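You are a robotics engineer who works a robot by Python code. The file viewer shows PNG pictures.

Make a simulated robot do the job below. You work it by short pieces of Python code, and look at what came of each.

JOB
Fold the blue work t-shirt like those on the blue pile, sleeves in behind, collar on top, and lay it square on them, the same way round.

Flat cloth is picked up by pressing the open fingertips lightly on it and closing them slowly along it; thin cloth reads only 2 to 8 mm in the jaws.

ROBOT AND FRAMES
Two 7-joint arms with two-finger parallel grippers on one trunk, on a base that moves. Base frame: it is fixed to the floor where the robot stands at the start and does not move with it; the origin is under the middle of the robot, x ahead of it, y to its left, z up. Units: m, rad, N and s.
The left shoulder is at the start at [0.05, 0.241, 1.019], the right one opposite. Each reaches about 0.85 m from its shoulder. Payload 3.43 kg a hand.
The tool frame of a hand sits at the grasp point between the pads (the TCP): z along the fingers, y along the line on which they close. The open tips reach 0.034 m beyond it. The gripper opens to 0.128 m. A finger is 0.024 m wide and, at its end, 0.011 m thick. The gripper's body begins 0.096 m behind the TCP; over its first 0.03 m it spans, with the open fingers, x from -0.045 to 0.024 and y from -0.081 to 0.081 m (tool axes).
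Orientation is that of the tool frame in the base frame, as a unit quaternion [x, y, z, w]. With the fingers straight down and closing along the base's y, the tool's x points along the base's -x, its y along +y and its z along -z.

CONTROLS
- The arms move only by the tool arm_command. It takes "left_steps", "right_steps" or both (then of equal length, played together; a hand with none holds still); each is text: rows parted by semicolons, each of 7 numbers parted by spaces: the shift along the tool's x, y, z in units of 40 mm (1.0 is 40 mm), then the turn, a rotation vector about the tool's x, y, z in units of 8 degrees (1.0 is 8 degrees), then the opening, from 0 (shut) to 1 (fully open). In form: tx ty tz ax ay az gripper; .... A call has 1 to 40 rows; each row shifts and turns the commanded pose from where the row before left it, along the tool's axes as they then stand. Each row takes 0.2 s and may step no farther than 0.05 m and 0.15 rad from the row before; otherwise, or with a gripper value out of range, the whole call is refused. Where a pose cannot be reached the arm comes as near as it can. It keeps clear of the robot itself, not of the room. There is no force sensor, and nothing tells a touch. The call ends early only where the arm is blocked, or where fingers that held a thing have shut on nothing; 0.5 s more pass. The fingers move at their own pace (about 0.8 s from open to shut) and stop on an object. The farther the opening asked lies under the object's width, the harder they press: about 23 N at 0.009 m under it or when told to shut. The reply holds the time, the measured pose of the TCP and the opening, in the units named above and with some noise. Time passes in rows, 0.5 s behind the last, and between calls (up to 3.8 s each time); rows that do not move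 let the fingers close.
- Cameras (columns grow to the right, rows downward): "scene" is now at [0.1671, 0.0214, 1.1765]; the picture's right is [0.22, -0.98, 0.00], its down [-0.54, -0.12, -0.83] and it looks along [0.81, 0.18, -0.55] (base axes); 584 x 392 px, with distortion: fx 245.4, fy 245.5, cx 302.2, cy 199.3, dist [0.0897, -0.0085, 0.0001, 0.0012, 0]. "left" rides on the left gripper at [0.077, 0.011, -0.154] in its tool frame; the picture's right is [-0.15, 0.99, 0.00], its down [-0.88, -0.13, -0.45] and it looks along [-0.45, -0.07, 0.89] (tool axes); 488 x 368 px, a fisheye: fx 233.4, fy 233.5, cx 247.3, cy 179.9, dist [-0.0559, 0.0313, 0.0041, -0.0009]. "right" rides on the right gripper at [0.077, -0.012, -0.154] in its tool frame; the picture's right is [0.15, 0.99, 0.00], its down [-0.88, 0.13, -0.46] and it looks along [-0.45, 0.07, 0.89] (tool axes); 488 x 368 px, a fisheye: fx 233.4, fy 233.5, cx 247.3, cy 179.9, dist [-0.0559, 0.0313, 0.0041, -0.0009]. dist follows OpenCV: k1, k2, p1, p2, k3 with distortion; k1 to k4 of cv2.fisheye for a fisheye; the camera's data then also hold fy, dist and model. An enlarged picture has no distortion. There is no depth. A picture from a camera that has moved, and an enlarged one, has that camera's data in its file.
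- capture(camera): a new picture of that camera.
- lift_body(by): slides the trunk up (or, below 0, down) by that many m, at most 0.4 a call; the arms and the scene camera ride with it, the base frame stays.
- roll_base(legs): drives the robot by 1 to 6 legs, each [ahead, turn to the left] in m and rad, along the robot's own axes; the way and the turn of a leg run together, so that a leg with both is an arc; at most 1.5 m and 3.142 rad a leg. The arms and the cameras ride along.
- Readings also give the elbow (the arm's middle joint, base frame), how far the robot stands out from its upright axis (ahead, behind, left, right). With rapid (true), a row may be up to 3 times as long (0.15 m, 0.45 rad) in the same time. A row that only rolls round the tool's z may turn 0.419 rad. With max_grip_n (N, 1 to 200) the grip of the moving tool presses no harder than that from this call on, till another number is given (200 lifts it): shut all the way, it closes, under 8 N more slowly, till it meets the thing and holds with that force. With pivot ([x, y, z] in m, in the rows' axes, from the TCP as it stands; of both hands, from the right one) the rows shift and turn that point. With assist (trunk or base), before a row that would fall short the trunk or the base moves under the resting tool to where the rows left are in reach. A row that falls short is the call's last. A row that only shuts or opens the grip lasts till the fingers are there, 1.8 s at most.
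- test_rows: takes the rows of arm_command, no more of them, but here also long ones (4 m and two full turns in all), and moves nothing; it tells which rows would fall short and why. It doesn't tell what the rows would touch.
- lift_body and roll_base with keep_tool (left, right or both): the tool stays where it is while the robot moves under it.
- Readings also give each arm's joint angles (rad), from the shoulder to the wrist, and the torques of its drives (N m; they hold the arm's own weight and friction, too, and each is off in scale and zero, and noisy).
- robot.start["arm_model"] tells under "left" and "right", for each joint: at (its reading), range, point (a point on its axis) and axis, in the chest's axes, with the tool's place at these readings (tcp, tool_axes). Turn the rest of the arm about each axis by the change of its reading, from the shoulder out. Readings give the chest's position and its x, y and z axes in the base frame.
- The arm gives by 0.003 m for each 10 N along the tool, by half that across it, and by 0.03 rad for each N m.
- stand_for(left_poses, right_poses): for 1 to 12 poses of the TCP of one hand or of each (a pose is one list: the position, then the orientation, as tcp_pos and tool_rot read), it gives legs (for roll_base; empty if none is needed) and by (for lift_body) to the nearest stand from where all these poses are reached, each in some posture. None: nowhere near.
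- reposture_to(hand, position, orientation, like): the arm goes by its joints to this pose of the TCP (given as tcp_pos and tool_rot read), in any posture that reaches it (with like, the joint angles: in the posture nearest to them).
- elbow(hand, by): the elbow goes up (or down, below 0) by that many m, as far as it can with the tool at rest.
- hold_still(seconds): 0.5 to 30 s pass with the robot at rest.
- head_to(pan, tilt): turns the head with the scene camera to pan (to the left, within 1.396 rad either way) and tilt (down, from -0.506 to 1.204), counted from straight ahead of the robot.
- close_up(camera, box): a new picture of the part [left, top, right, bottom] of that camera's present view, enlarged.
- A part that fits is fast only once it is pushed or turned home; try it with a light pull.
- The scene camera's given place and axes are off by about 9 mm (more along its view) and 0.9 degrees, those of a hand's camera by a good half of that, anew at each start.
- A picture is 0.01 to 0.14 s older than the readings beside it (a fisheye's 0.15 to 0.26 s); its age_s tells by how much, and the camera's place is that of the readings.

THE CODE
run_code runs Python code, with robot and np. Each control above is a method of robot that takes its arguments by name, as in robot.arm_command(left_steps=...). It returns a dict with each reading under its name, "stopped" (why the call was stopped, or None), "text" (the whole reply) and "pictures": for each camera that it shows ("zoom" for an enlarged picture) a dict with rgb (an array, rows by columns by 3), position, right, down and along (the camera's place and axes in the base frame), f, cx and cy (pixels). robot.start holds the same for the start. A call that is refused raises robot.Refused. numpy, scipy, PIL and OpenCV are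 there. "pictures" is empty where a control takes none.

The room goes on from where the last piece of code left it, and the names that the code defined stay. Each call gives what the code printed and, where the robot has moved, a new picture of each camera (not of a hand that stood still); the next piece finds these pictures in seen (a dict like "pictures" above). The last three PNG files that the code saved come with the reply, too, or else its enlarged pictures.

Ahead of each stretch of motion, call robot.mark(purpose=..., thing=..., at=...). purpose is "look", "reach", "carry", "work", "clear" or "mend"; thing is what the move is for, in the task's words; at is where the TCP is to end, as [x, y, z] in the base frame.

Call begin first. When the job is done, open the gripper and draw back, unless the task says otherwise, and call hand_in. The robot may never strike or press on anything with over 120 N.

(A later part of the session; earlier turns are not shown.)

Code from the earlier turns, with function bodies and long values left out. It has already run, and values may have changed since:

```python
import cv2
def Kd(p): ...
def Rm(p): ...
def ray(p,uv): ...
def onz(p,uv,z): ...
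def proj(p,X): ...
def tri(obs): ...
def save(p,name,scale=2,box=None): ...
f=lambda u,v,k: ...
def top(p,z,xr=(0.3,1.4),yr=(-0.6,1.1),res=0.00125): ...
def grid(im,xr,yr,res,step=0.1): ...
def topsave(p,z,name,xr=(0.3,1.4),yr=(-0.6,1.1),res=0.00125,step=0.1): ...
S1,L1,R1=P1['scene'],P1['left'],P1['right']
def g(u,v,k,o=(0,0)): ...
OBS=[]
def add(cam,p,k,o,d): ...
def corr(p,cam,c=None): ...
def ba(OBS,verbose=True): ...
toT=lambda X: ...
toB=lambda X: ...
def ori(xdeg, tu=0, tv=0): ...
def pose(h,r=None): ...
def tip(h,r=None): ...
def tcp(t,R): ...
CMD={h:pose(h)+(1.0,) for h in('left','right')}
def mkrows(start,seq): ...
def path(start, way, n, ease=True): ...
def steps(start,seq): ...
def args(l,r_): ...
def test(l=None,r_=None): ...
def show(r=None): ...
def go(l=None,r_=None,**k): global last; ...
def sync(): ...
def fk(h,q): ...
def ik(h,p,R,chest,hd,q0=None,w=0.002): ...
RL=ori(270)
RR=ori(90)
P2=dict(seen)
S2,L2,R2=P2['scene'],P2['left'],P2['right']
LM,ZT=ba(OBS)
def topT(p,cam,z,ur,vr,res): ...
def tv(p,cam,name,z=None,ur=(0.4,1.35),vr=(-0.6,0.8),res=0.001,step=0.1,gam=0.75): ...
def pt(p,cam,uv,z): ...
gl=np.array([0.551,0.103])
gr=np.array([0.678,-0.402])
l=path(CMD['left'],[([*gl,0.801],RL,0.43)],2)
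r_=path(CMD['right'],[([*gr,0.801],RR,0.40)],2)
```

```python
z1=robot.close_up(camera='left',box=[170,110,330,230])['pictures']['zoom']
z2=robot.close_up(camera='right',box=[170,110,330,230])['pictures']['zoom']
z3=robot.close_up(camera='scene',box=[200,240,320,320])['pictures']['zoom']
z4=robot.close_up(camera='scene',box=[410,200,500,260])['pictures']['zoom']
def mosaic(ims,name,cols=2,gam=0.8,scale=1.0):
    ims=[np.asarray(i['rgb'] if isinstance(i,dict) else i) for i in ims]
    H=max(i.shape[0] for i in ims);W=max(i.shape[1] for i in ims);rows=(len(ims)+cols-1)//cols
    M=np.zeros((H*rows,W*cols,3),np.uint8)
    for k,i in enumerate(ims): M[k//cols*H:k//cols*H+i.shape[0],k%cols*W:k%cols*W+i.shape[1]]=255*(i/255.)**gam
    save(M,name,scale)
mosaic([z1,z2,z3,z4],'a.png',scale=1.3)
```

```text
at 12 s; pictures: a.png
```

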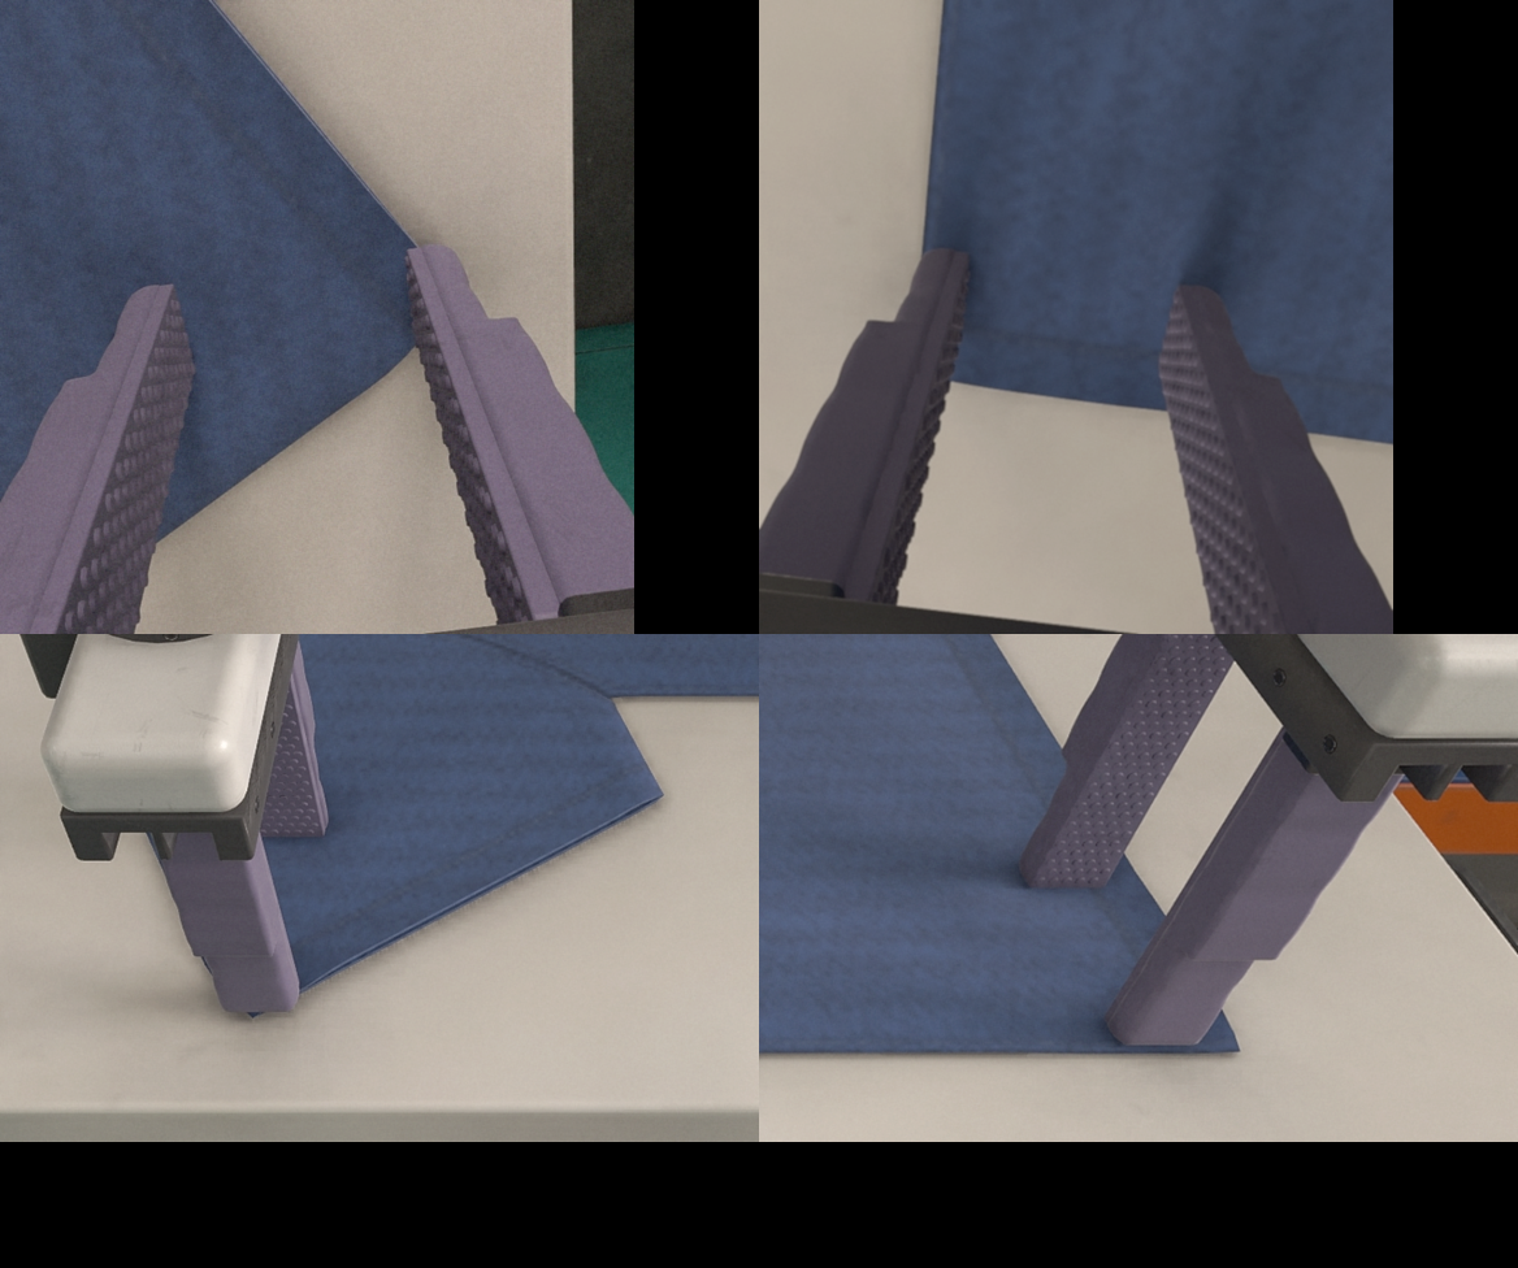

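```python
def pinch(h,n=8,dz=-0.0007,du=0,dv=0):
    p,R,g0=CMD[h]
    gs=list(np.linspace(g0,0.07,n)[1:])+[0,0]
    k=len(gs)
    return [(p+np.array([du*min(1,(i+1)/(k-1)),dv*min(1,(i+1)/(k-1)),dz]),R,gp) for i,gp in enumerate(gs)]
robot.mark(purpose='reach',thing='pinch near sleeve and hem corner of the blue work t-shirt',at=list(toB(CMD['left'][0])))
go(pinch('left'),pinch('right'))
def look(b1=None,b2=None,name='a.png'):
    ims=[robot.close_up(camera=c,box=[170,100,330,220])['pictures']['zoom'] for c in('left','right')]
    for b in(b1,b2):
        if b is not None: ims.append(robot.close_up(camera='scene',box=b)['pictures']['zoom'])
    mosaic(ims,name,scale=1.2)
look([200,240,320,320],[410,200,500,260])
```

```text
t 16.2 stopped None
left tip [0.5516 0.1029 0.8027] err [ 0.4233 -0.0257  2.4   ] rot 0.007 gap 0.0038 
   q [1.84, 0.396, -2.213, 1.677, -1.351, 1.021, -0.429] tau [11.96, 0.35, 3.48, -0.46, 0.02, -0.01, -0.09] elb [0.4256 0.3303 1.224 ]
right tip [ 0.6784 -0.4013  0.8026] err [0.4577 0.8332 2.3   ] rot 0.004 gap 0.0038 
   q [1.613, 0.651, -2.04, 0.888, -1.257, 1.253, -1.4] tau [13.64, -0.07, 2.33, -0.86, 0.01, -0.13, 0.13] elb [ 0.3927 -0.4304  1.16  ]
base [ 0.0851 -0.015 ] -0.003 chest [ 0.0877 -0.0136  1.1587] out [0.66, 0.28, 0.42, 0.48]
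at 16 s; pictures: scene, right, left, a.png
```

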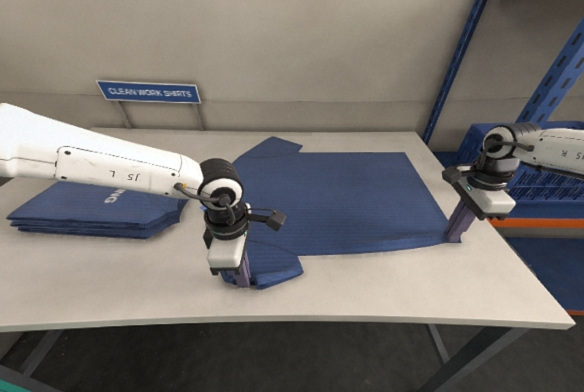

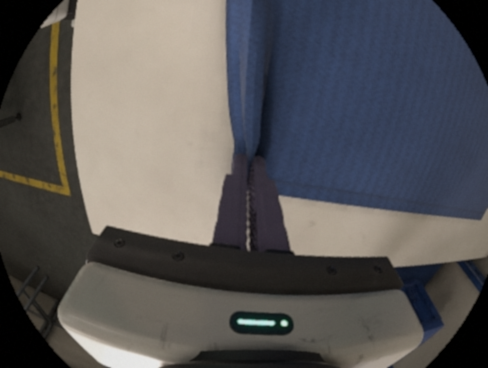

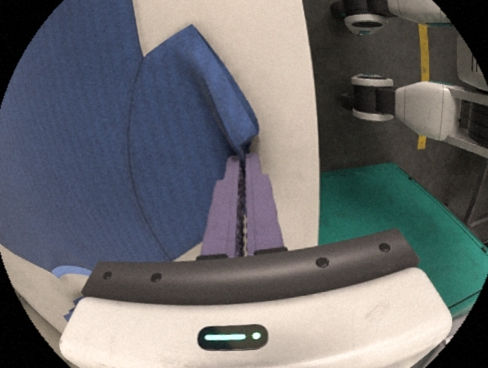

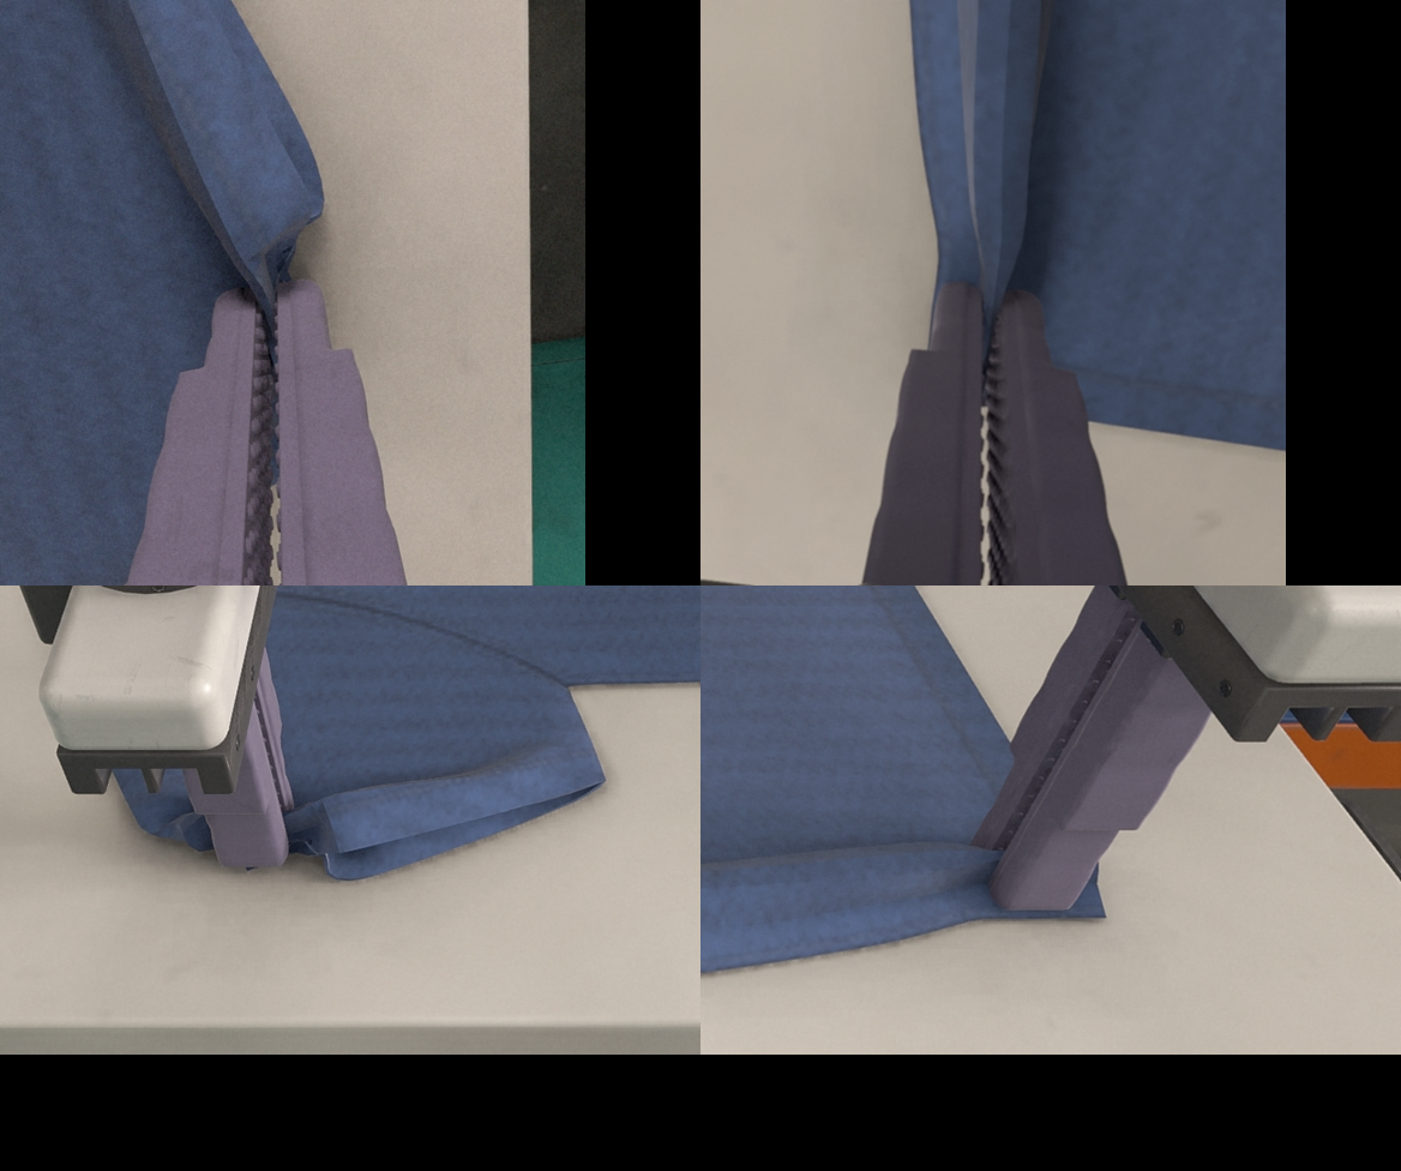

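```python
l=path(CMD['left'],[([0.535,0.103,0.825],RL,0),([0.385,0.103,0.865],RL,0)],12)
r_=path(CMD['right'],[([0.662,-0.402,0.820],RR,0),([0.503,-0.402,0.84],RR,0)],12)
t=test(l,r_)
if 'every row' in t['text']:
    robot.mark(purpose='work',thing='draw the blue work t-shirt into reach',at=list(toB(l[-1][0])))
    go(l,r_)
```

```text
left 12 [0.021 0.   ]
right 12 [0.021 0.   ]
every row is in reach
t 19.0 stopped None
left tip [0.385  0.1036 0.8651] err [-0.0206  0.634   0.1   ] rot 0.002 gap 0.0038 
   q [2.11, 0.501, -2.199, 2.339, -1.438, 1.007, 0.082] tau [9.43, -0.37, 3.4, -0.6, 0.21, 0.17, -0.12] elb [0.3867 0.3602 1.293 ]
right tip [ 0.5041 -0.4016  0.8402] err [1.0625 0.5147 0.2   ] rot 0.004 gap 0.0036 
   q [1.895, 1.234, -2.121, 1.855, -1.539, 1.311, -0.991] tau [8.14, -4.64, 3.34, -0.32, 0.14, 0.05, 0.09] elb [ 0.2498 -0.5429  1.187 ]
base [ 0.0851 -0.015 ] -0.003 chest [ 0.0882 -0.0137  1.1591] out [0.48, 0.28, 0.45, 0.6]
at 19 s; pictures: scene, right, left
```

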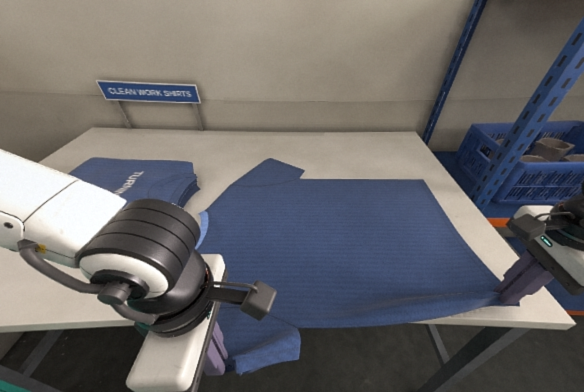

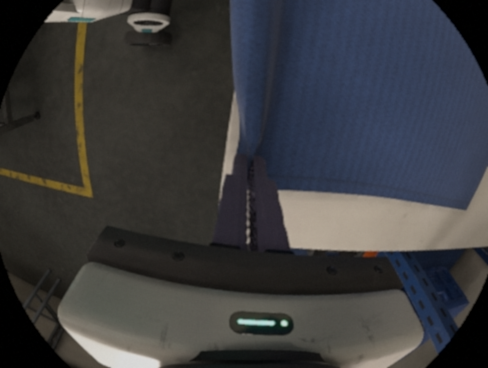

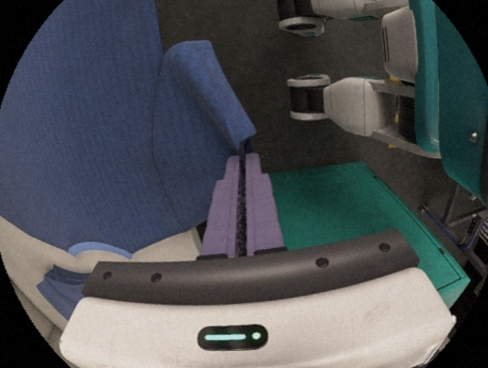

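```python
P3=dict(seen)
tv(P3['scene'],'scene','a.png',ur=(0.3,1.2),vr=(-0.6,0.6),res=0.0008,step=0.05)
```

```text
at 19 s; pictures: a.png
```

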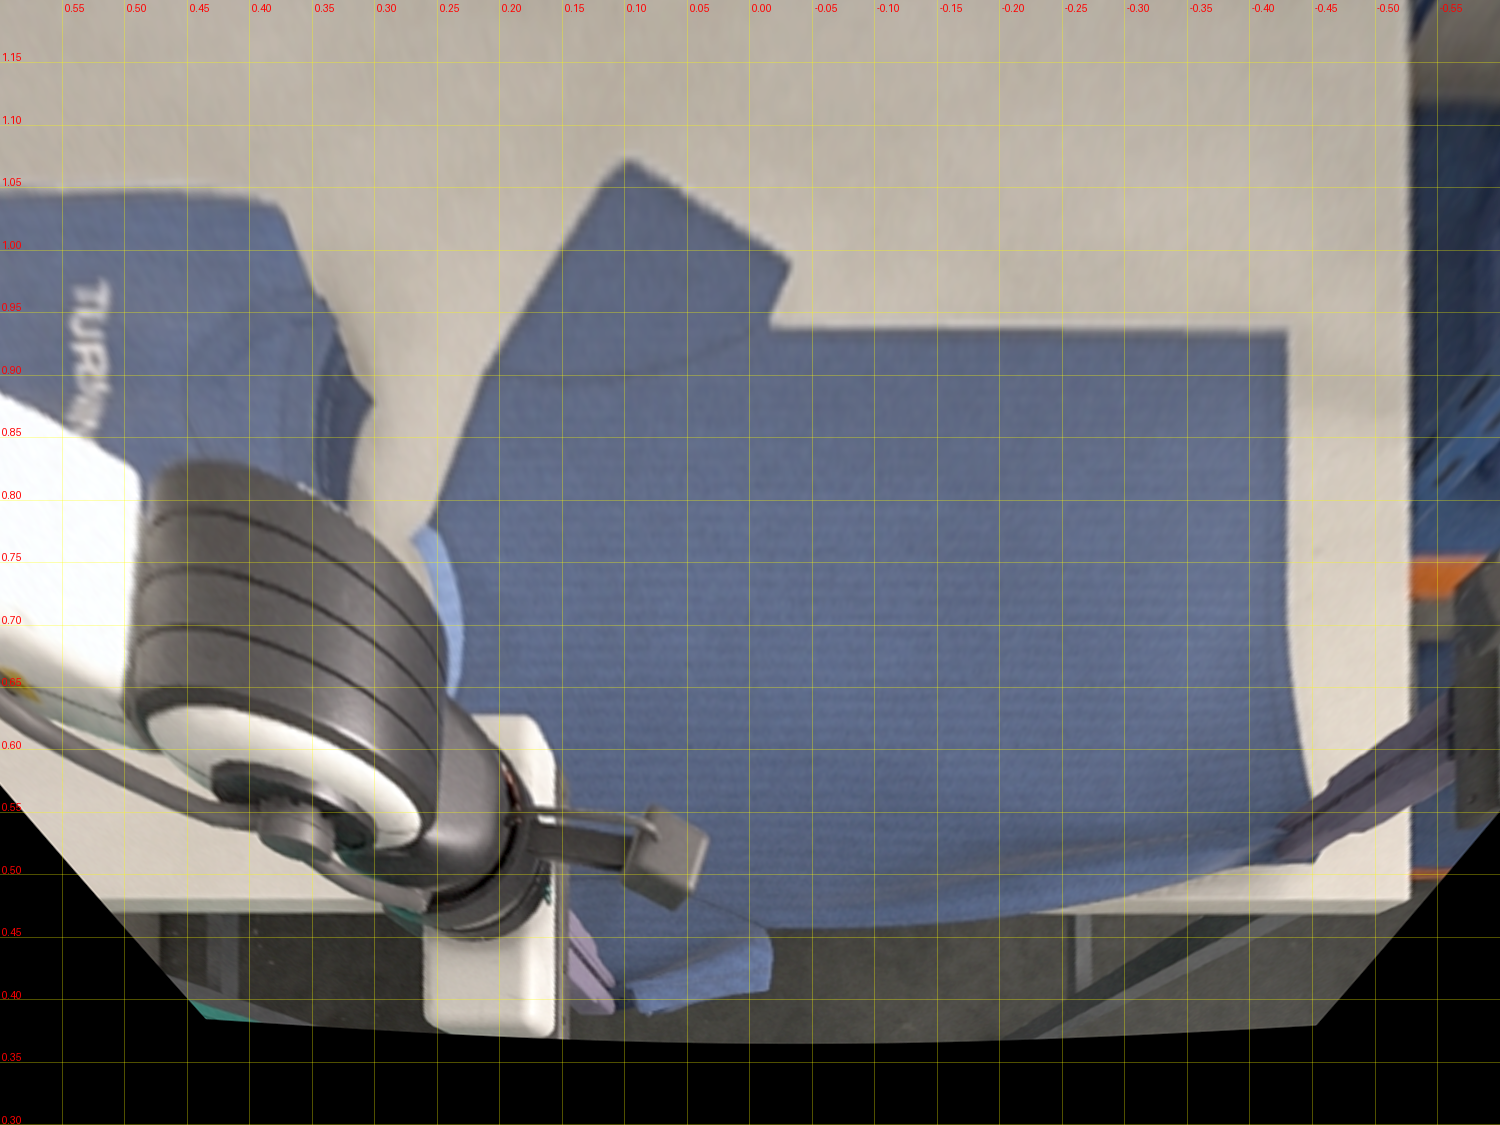

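```python
save((255*(P3['left']['rgb']/255.)**0.7),'a.png',5,box=(260,0,488,220))
save((255*(P2['left']['rgb']/255.)**0.7),'b.png',5,box=(260,0,488,220))
z1=robot.close_up(camera='left',box=[270,0,470,200])['pictures']['zoom']
save(z1,'c.png',2)
```

```text
at 19 s; pictures: a.png, b.png, c.png
```

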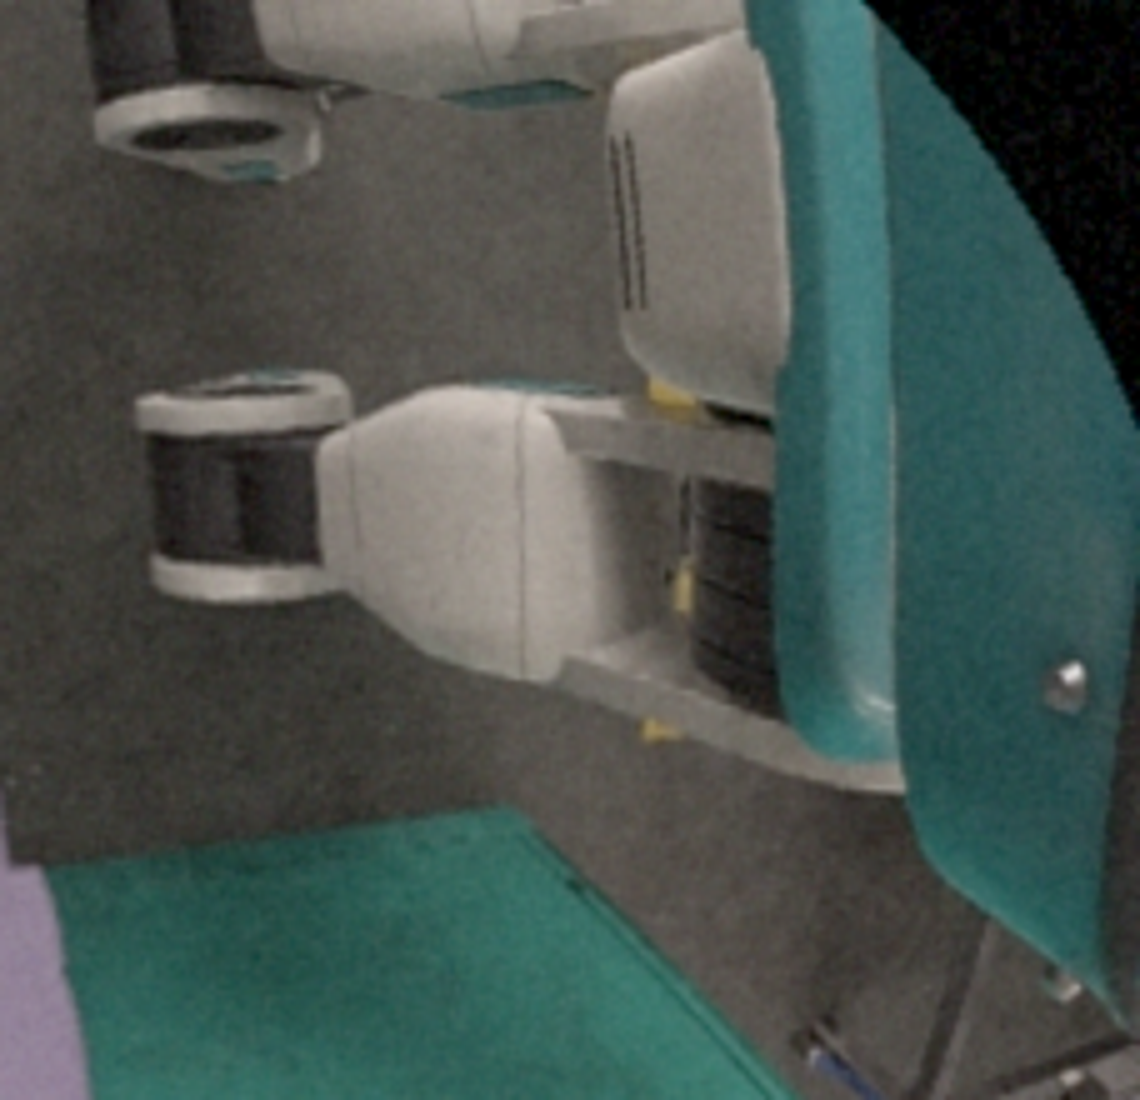

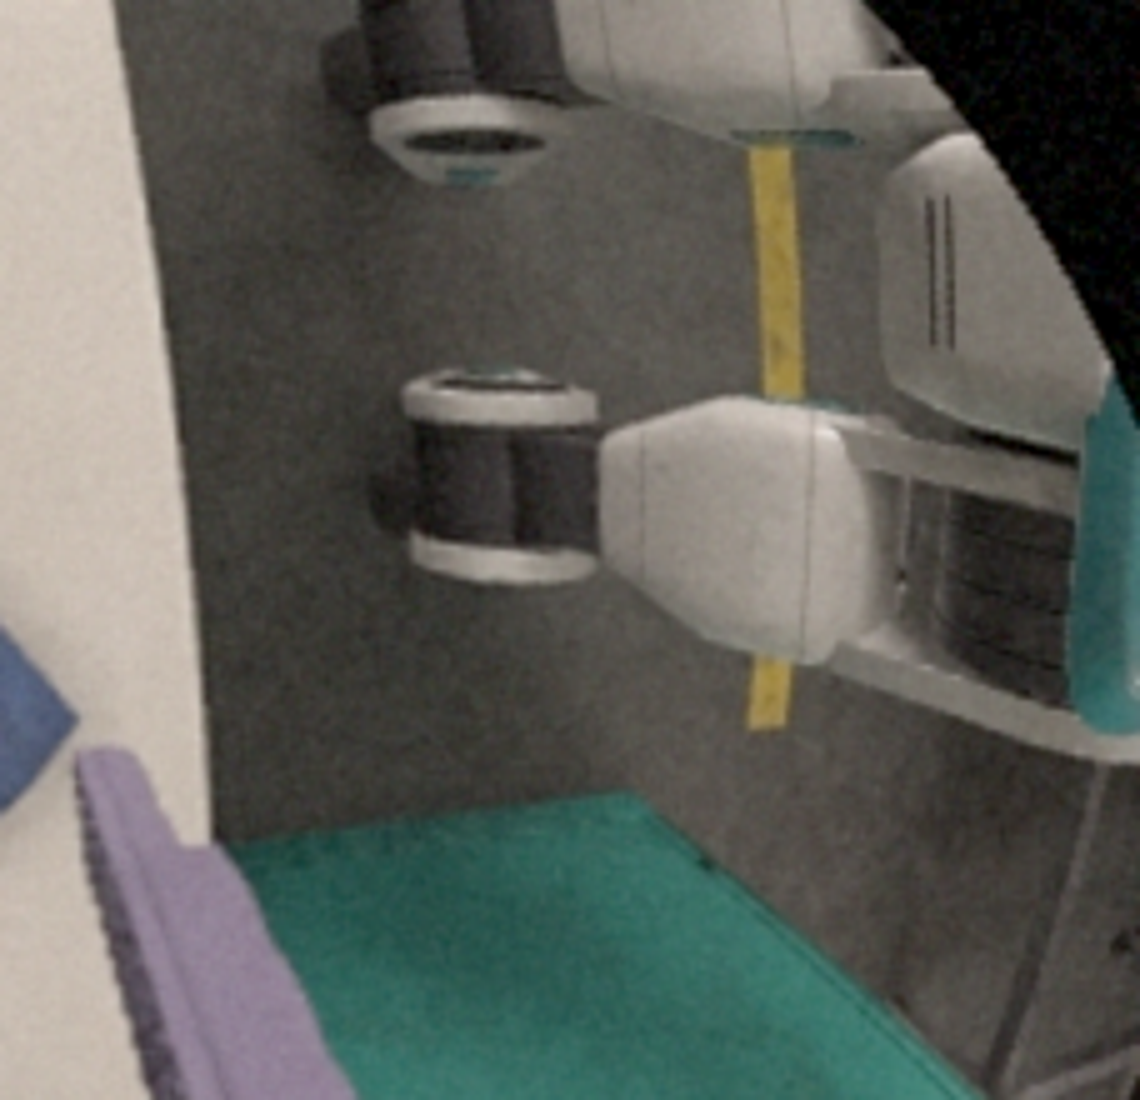

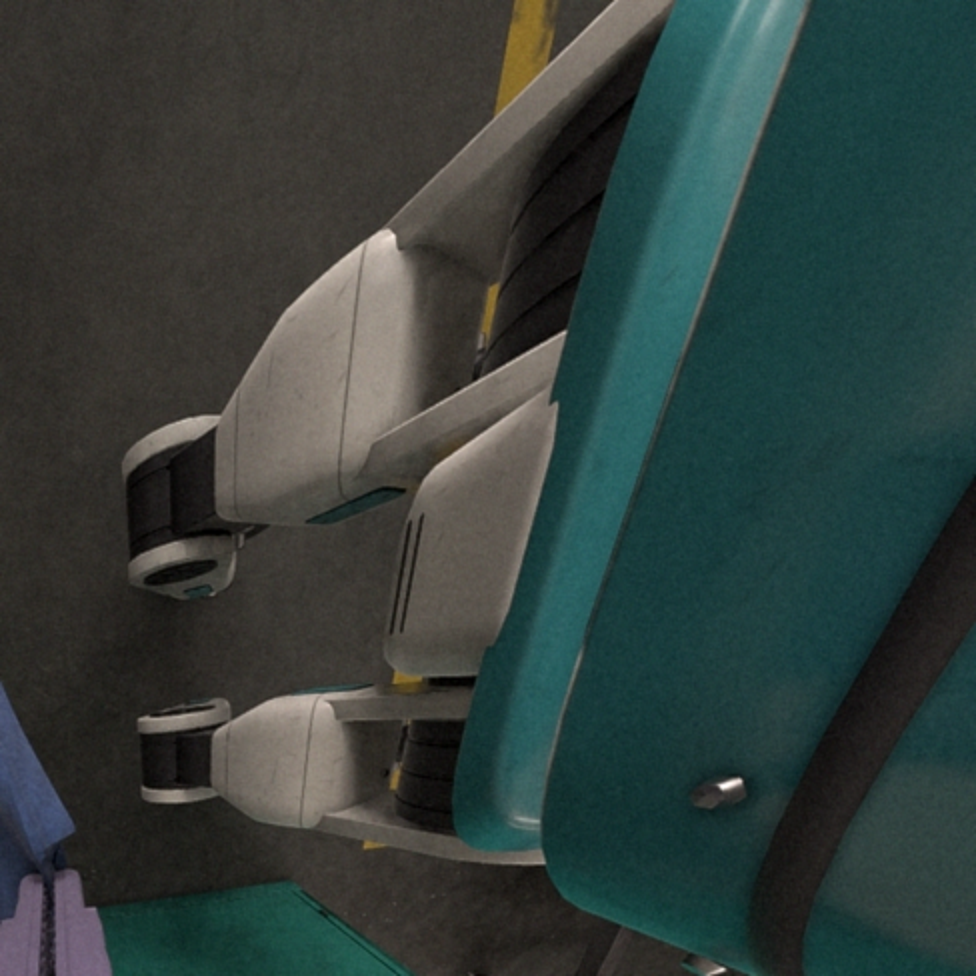

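```python
A=corr(P3['left'],'left');B=corr(L2,'left');o=(260,0)
for n,a,b in[('thigh top outer',(562,682),(830,664)),('thigh top inner',(540,410),(835,428)),('thigh low',(322,440),(602,443)),('knee',(152,575),(412,555)),('belly',(630,308),(935,347)),('chest bottom',(800,745),(1085,722)),('cab',(515,808),(632,792))]:
    X,e=tri([(A,g(*a,5,o)),(B,g(*b,5,o))]);print(n,toT(X)-[0.088,-0.014,0],round(e[0],4))
X,e=tri([(corr(L1,'left'),g(1302,32,4,(40,70))),(corr(R1,'right'),g(1492,268,4,(60,100)))]);print('cab top corner',toT(X),e)
X,e=tri([(corr(L1,'left'),g(1611,45,4,(40,70))),(corr(R1,'right'),g(1668,322,4,(60,100)))]);print('cab top corner2',toT(X),e)
X,e=tri([(corr(L1,'left'),g(1030,8,4,(40,70))),(corr(R1,'right'),g(1120,43,4,(60,100)))]);print('cab bottom corner',toT(X),e)
```

```text
thigh top outer [0.0405 0.1863 0.6361] 0.0006
thigh top inner [0.0538 0.0723 0.6437] 0.0003
thigh low [0.1019 0.0971 0.5072] 0.0014
knee [0.1764 0.1782 0.4007] 0.0002
belly [0.0431 0.0308 0.6972] 0.0001
chest bottom [0.0398 0.1569 0.7934] 0.0002
cab [-0.2865  0.5629 -0.0207] 0.0009
cab top corner [0.427  0.5309 0.8576] [0.0005471766245152398, 0.0005471766245152169]
cab top corner2 [0.4268 0.8414 0.8567] [0.00048255735970941015, 0.0004825573597094072]
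cab bottom corner [0.4276 0.5262 0.0313] [0.00019399990100279138, 0.00019399990100277086]
at 19 s; pictures: none, as the robot has not moved
```

```python
l=path(CMD['left'],[([0.46,0.103,0.945],ori(270,-8),0),([0.585,0.101,0.975],ori(270,-20),0)],10)
r_=path(CMD['right'],[([0.528,-0.403,0.878],ori(90,-6),0),([0.566,-0.405,0.895],ori(90,-15),0)],10)
t=test(l,r_)
if 'every row' in t['text']:
    robot.mark(purpose='work',thing='fold the near side of the blue work t-shirt in',at=list(toB(l[-1][0])))
    go(l,r_)
```

```text
left 10 [0.031 0.046]
right 10 [0.012 0.036]
every row is in reach
t 21.8 stopped None
left tip [0.5844 0.101  0.9752] err [-0.5998 -0.0929  0.2505] rot 0.003 gap 0.0038 
   q [1.904, 0.22, -2.004, 0.99, -0.885, 1.74, -0.885] tau [15.57, 1.22, 3.14, -1.93, 0.22, 0.3, -0.05] elb [0.4324 0.2748 1.251 ]
right tip [ 0.5665 -0.4043  0.8956] err [0.4808 0.7989 0.6585] rot 0.003 gap 0.0036 
   q [1.834, 0.846, -2.035, 1.232, -1.237, 1.632, -1.262] tau [13.09, -2.48, 3.19, -0.61, 0.03, 0.16, 0.14] elb [ 0.3487 -0.4774  1.207 ]
base [ 0.085 -0.015] -0.003 chest [ 0.0881 -0.0136  1.1584] out [0.64, 0.28, 0.36, 0.53]
at 22 s; pictures: scene, right, left
```

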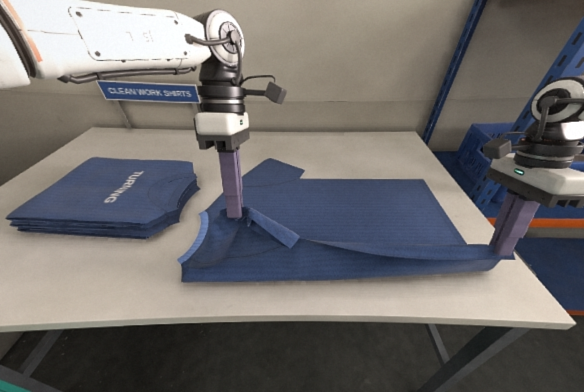

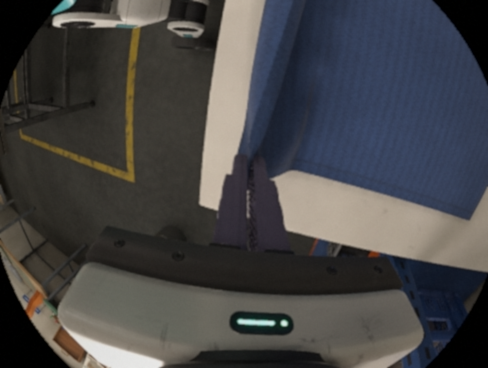

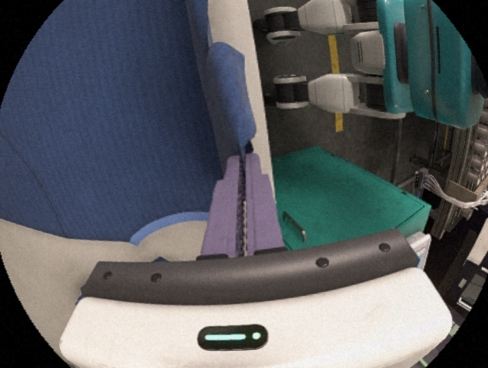

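```python
last=robot.roll_base(legs=[[0.2,0.0]],keep_tool='both')
show();print(last['text'][:200] if last['stopped'] else '')
```

```text
t 26.8 stopped None
left tip [0.5827 0.1013 0.975 ] err [-2.2823  0.222   0.0505] rot 0.003 gap 0.0036 
   q [2.149, 0.56, -2.004, 1.986, -0.82, 1.419, -0.374] tau [10.09, -0.09, 4.28, -2.07, 0.47, 0.26, -0.1] elb [0.5712 0.374  1.301 ]
right tip [ 0.5647 -0.4046  0.8955] err [-1.3146  0.4157  0.4585] rot 0.002 gap 0.0036 
   q [2.011, 1.471, -2.046, 2.114, -1.4, 1.73, -0.937] tau [5.57, -5.25, 3.4, 0.32, 0.19, 0.28, 0.13] elb [ 0.3795 -0.5635  1.172 ]
base [ 0.2874 -0.0182] -0.007 chest [ 0.2858 -0.015   1.1595] out [0.44, 0.28, 0.46, 0.61]
at 27 s; pictures: scene
```

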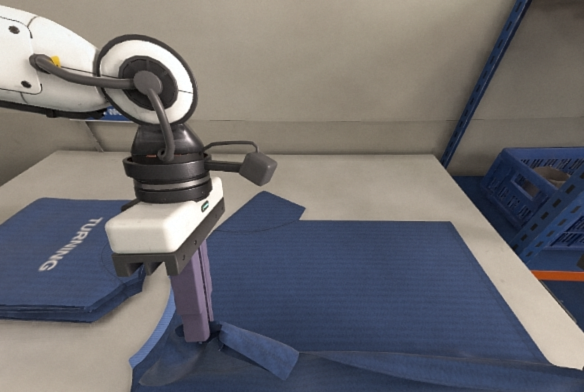

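```python
sync()
l=path(CMD['left'],[([0.665,0.101,0.915],ori(270,-32),0),([0.714,0.100,0.828],ori(270,-45),0)],10)
r_=path(CMD['right'],[([0.585,-0.405,0.866],ori(90,-30),0),([0.594,-0.406,0.828],ori(90,-45),0)],10)
t=test(l,r_)
if 'every row' in t['text']:
    robot.mark(purpose='work',thing='fold the near side of the blue work t-shirt in',at=list(toB(l[-1][0])))
    go(l,r_)
    last=robot.head_to(pan=0.0,tilt=1.1)
```

```text
left 10 [0.026 0.055]
right 10 [0.011 0.062]
every row is in reach
t 29.4 stopped None
left tip [0.7135 0.0999 0.8281] err [-0.4865 -0.0512  0.0584] rot 0.005 gap 0.0036 
   q [1.468, 0.024, -2.108, 0.545, -0.794, 1.916, -1.101] tau [16.06, 0.32, 1.56, -1.43, 0.26, 0.66, 0.01] elb [0.6448 0.2138 1.117 ]
right tip [ 0.5941 -0.4059  0.8278] err [ 0.0071 -0.1146 -0.1416] rot 0.006 gap 0.0036 
   q [1.627, 0.92, -2.133, 1.381, -1.129, 1.801, -1.204] tau [11.12, -0.94, 2.62, -0.22, 0.31, 0.7, 0.03] elb [ 0.5341 -0.4943  1.16  ]
base [ 0.2872 -0.0181] -0.007 chest [ 0.2853 -0.015   1.1594] out [0.68, 0.28, 0.3, 0.55]
at 31 s; pictures: scene, right, left
```

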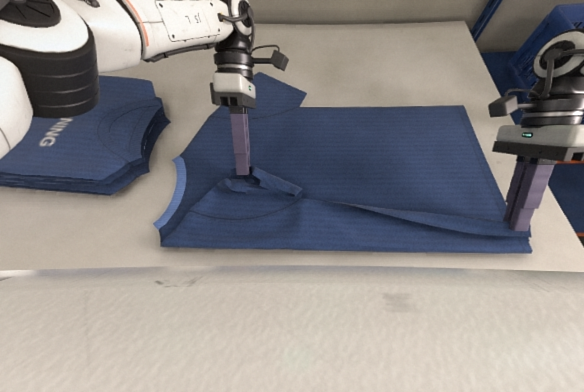

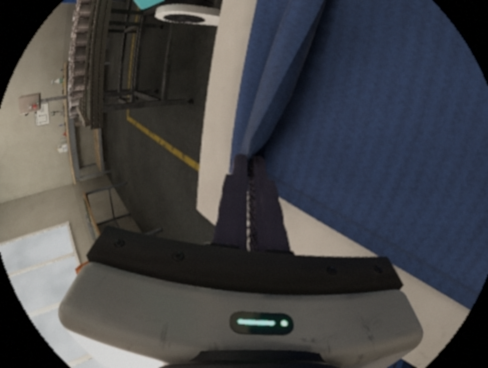

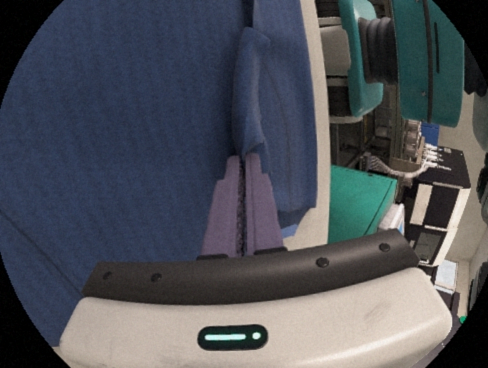

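```python
P4=dict(seen)
tv(P4['scene'],'scene','a.png',z=0.807,ur=(0.45,1.15),vr=(-0.55,0.45),res=0.0007,step=0.05)
z1=robot.close_up(camera='scene',box=[380,170,560,280])['pictures']['zoom']
z2=robot.close_up(camera='scene',box=[145,150,325,260])['pictures']['zoom']
mosaic([z2,z1],'b.png',scale=1.4)
```

```text
at 32 s; pictures: a.png, b.png
```

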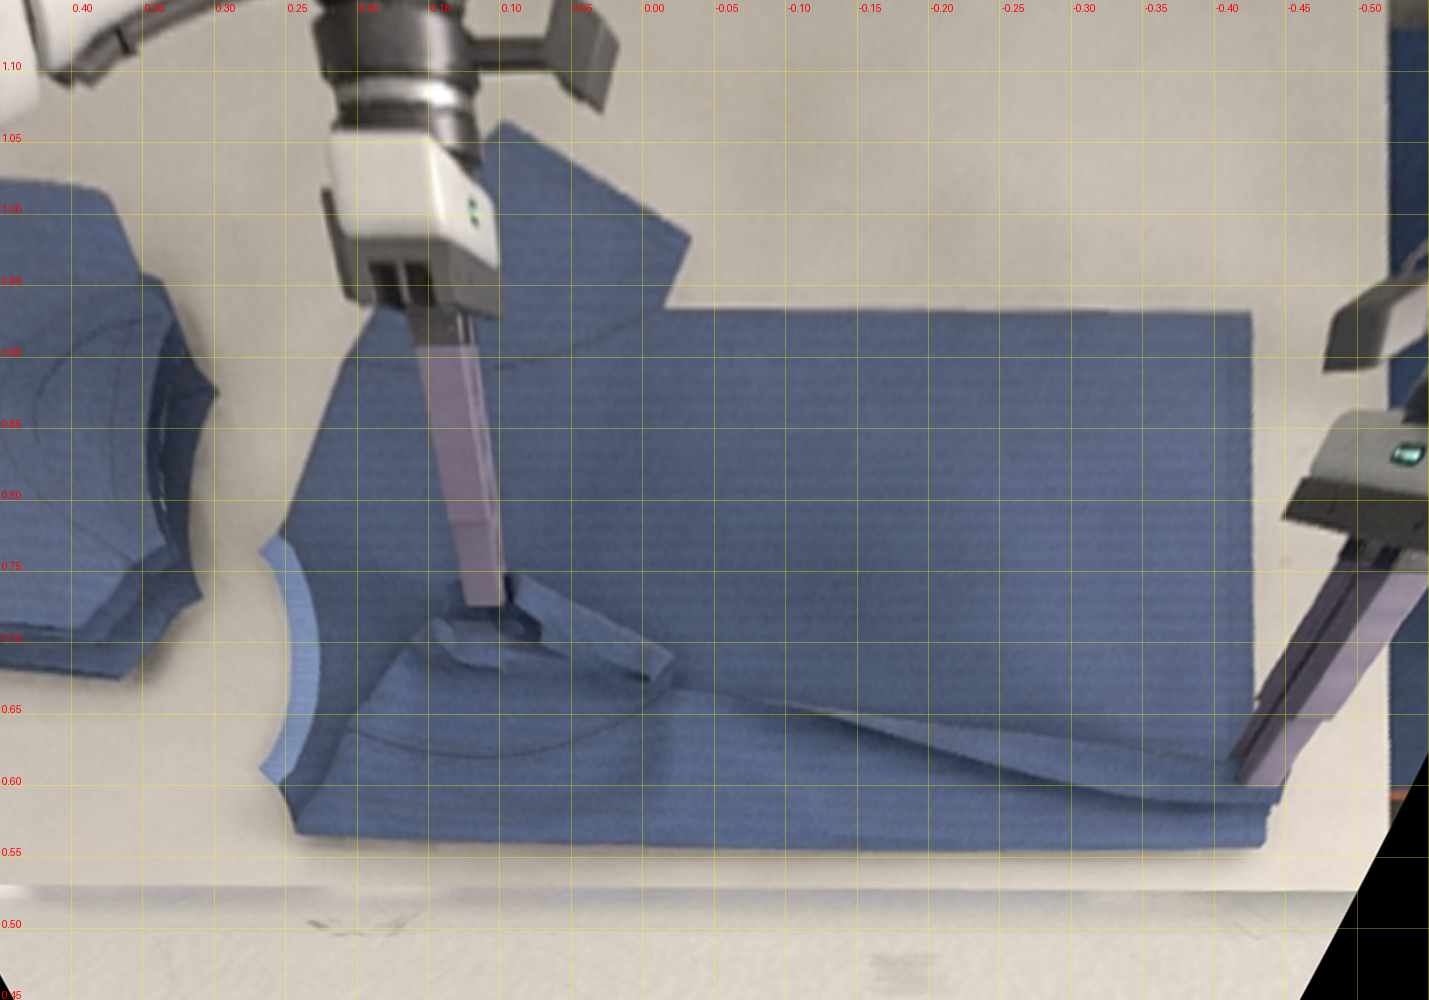

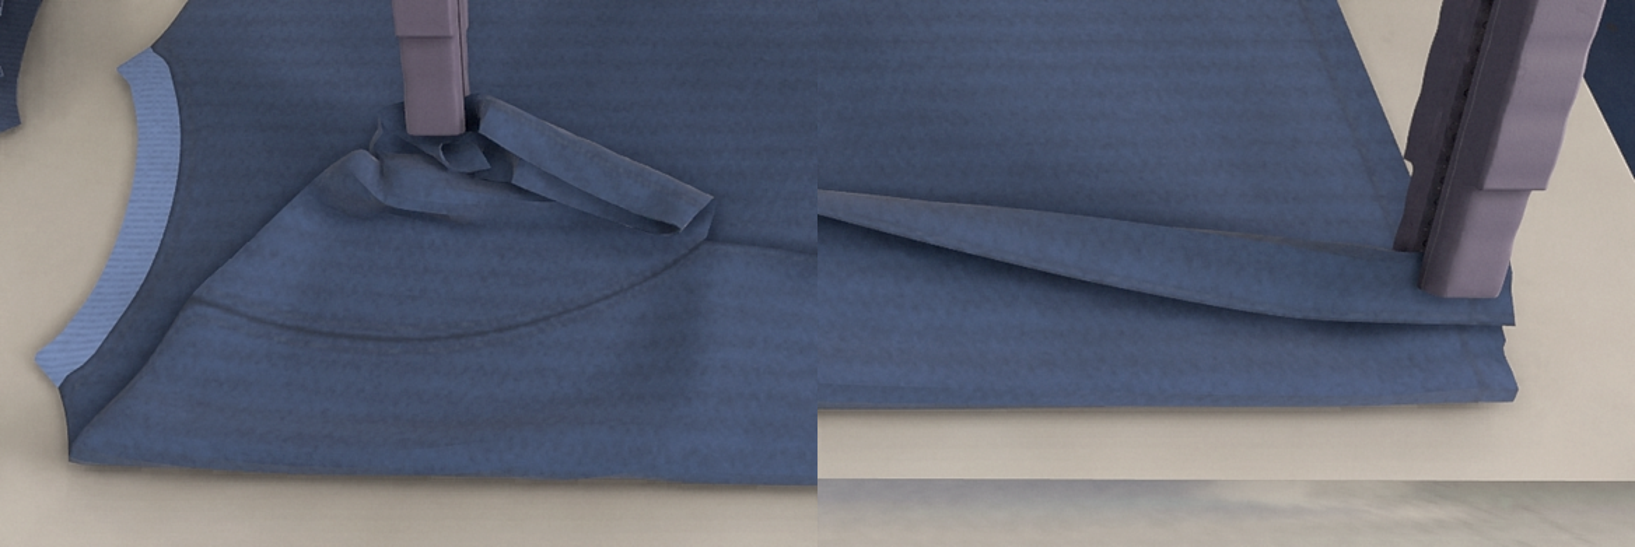

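```python
RL45=ori(270,-45);RR45=ori(90,-45)
l=path(CMD['left'],[([0.698,0.100,0.825],RL45,0)],3)
r_=path(CMD['right'],[([0.590,-0.406,0.825],RR45,0)],3)
robot.mark(purpose='work',thing='fold the near side of the blue work t-shirt in',at=list(toB(l[-1][0])))
l+=path(l[-1],[([0.700,0.100,0.832],RL45,0.25)],3,ease=False)
r_+=path(r_[-1],[([0.592,-0.406,0.832],RR45,0.25)],3,ease=False)
go(l,r_)
l=path(CMD['left'],[([0.745,0.100,0.842],ori(270,-38),0.35),([0.80,0.100,0.89],ori(270,-15),0.40)],8)
r_=path(CMD['right'],[([0.640,-0.406,0.842],ori(90,-38),0.35),([0.70,-0.406,0.89],ori(90,-15),0.40)],8)
t=test(l,r_)
if 'every row' in t['text']:
    robot.mark(purpose='clear',thing='near flap of the blue work t-shirt',at=list(toB(l[-1][0])))
    go(l,r_)
```

```text
t 33.5 stopped None
left tip [0.6992 0.1002 0.8319] err [-0.8516  0.2365 -0.0416] rot 0.002 gap 0.0315 
   q [1.518, 0.101, -2.114, 0.742, -0.768, 1.841, -1.018] tau [15.31, -0.04, 2.58, -1.79, 0.52, 0.69, -0.06] elb [0.6462 0.2385 1.133 ]
right tip [ 0.5914 -0.406   0.8325] err [-0.743  -0.2001  0.6584] rot 0.009 gap 0.0325 
   q [1.66, 0.927, -2.166, 1.405, -1.115, 1.792, -1.201] tau [10.63, -1.52, 2.86, -0.4, 0.31, 0.58, 0.08] elb [ 0.5316 -0.4956  1.166 ]
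base [ 0.2872 -0.0181] -0.007 chest [ 0.2854 -0.015   1.1597] out [0.66, 0.28, 0.33, 0.55]
left 8 [0.022 0.085]
right 8 [0.022 0.087]
every row is in reach
t 36.0 stopped None
left tip [0.7996 0.1003 0.8898] err [-0.4344  0.2929 -0.2415] rot 0.001 gap 0.0496 
   q [1.81, 0.227, -2.093, 1.056, -0.955, 1.501, -0.888] tau [14.77, 0.12, 3.34, -2.35, 0.35, 0.3, -0.08] elb [0.6373 0.2769 1.223 ]
right tip [ 0.6999 -0.4064  0.8908] err [-0.2543 -0.46    0.8585] rot 0.004 gap 0.0514 
   q [1.878, 1.059, -2.021, 1.567, -1.304, 1.625, -1.122] tau [10.75, -3.22, 3.7, -0.1, 0.17, 0.15, 0.05] elb [ 0.4941 -0.5185  1.202 ]
base [ 0.2872 -0.0181] -0.007 chest [ 0.2853 -0.0151  1.1597] out [0.64, 0.28, 0.37, 0.57]
at 36 s; pictures: scene, right, left
```

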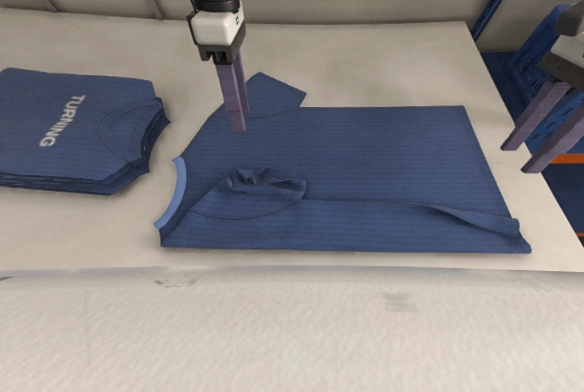

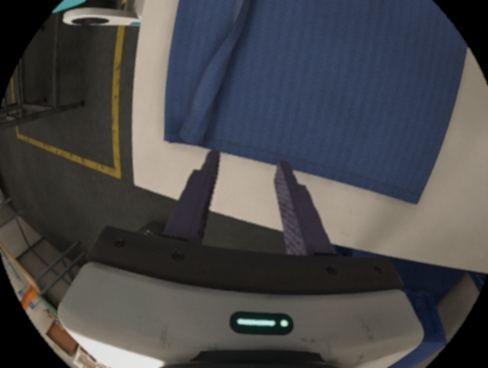

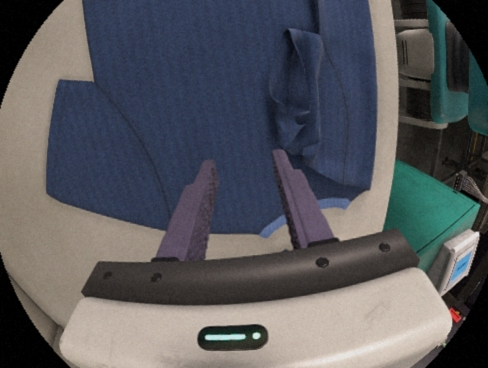

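```python
P5=dict(seen)
tv(P5['scene'],'scene','a.png',z=0.807,ur=(0.45,1.15),vr=(-0.55,0.45),res=0.0007,step=0.05)
z1=robot.close_up(camera='scene',box=[400,180,550,270])['pictures']['zoom']
z2=robot.close_up(camera='scene',box=[185,145,335,235])['pictures']['zoom']
z3=robot.close_up(camera='left',box=[220,20,380,180])['pictures']['zoom']
z4=robot.close_up(camera='right',box=[130,10,290,170])['pictures']['zoom']
mosaic([z2,z1,z3,z4],'b.png',scale=1.4,gam=0.65)
```

```text
at 36 s; pictures: a.png, b.png
```

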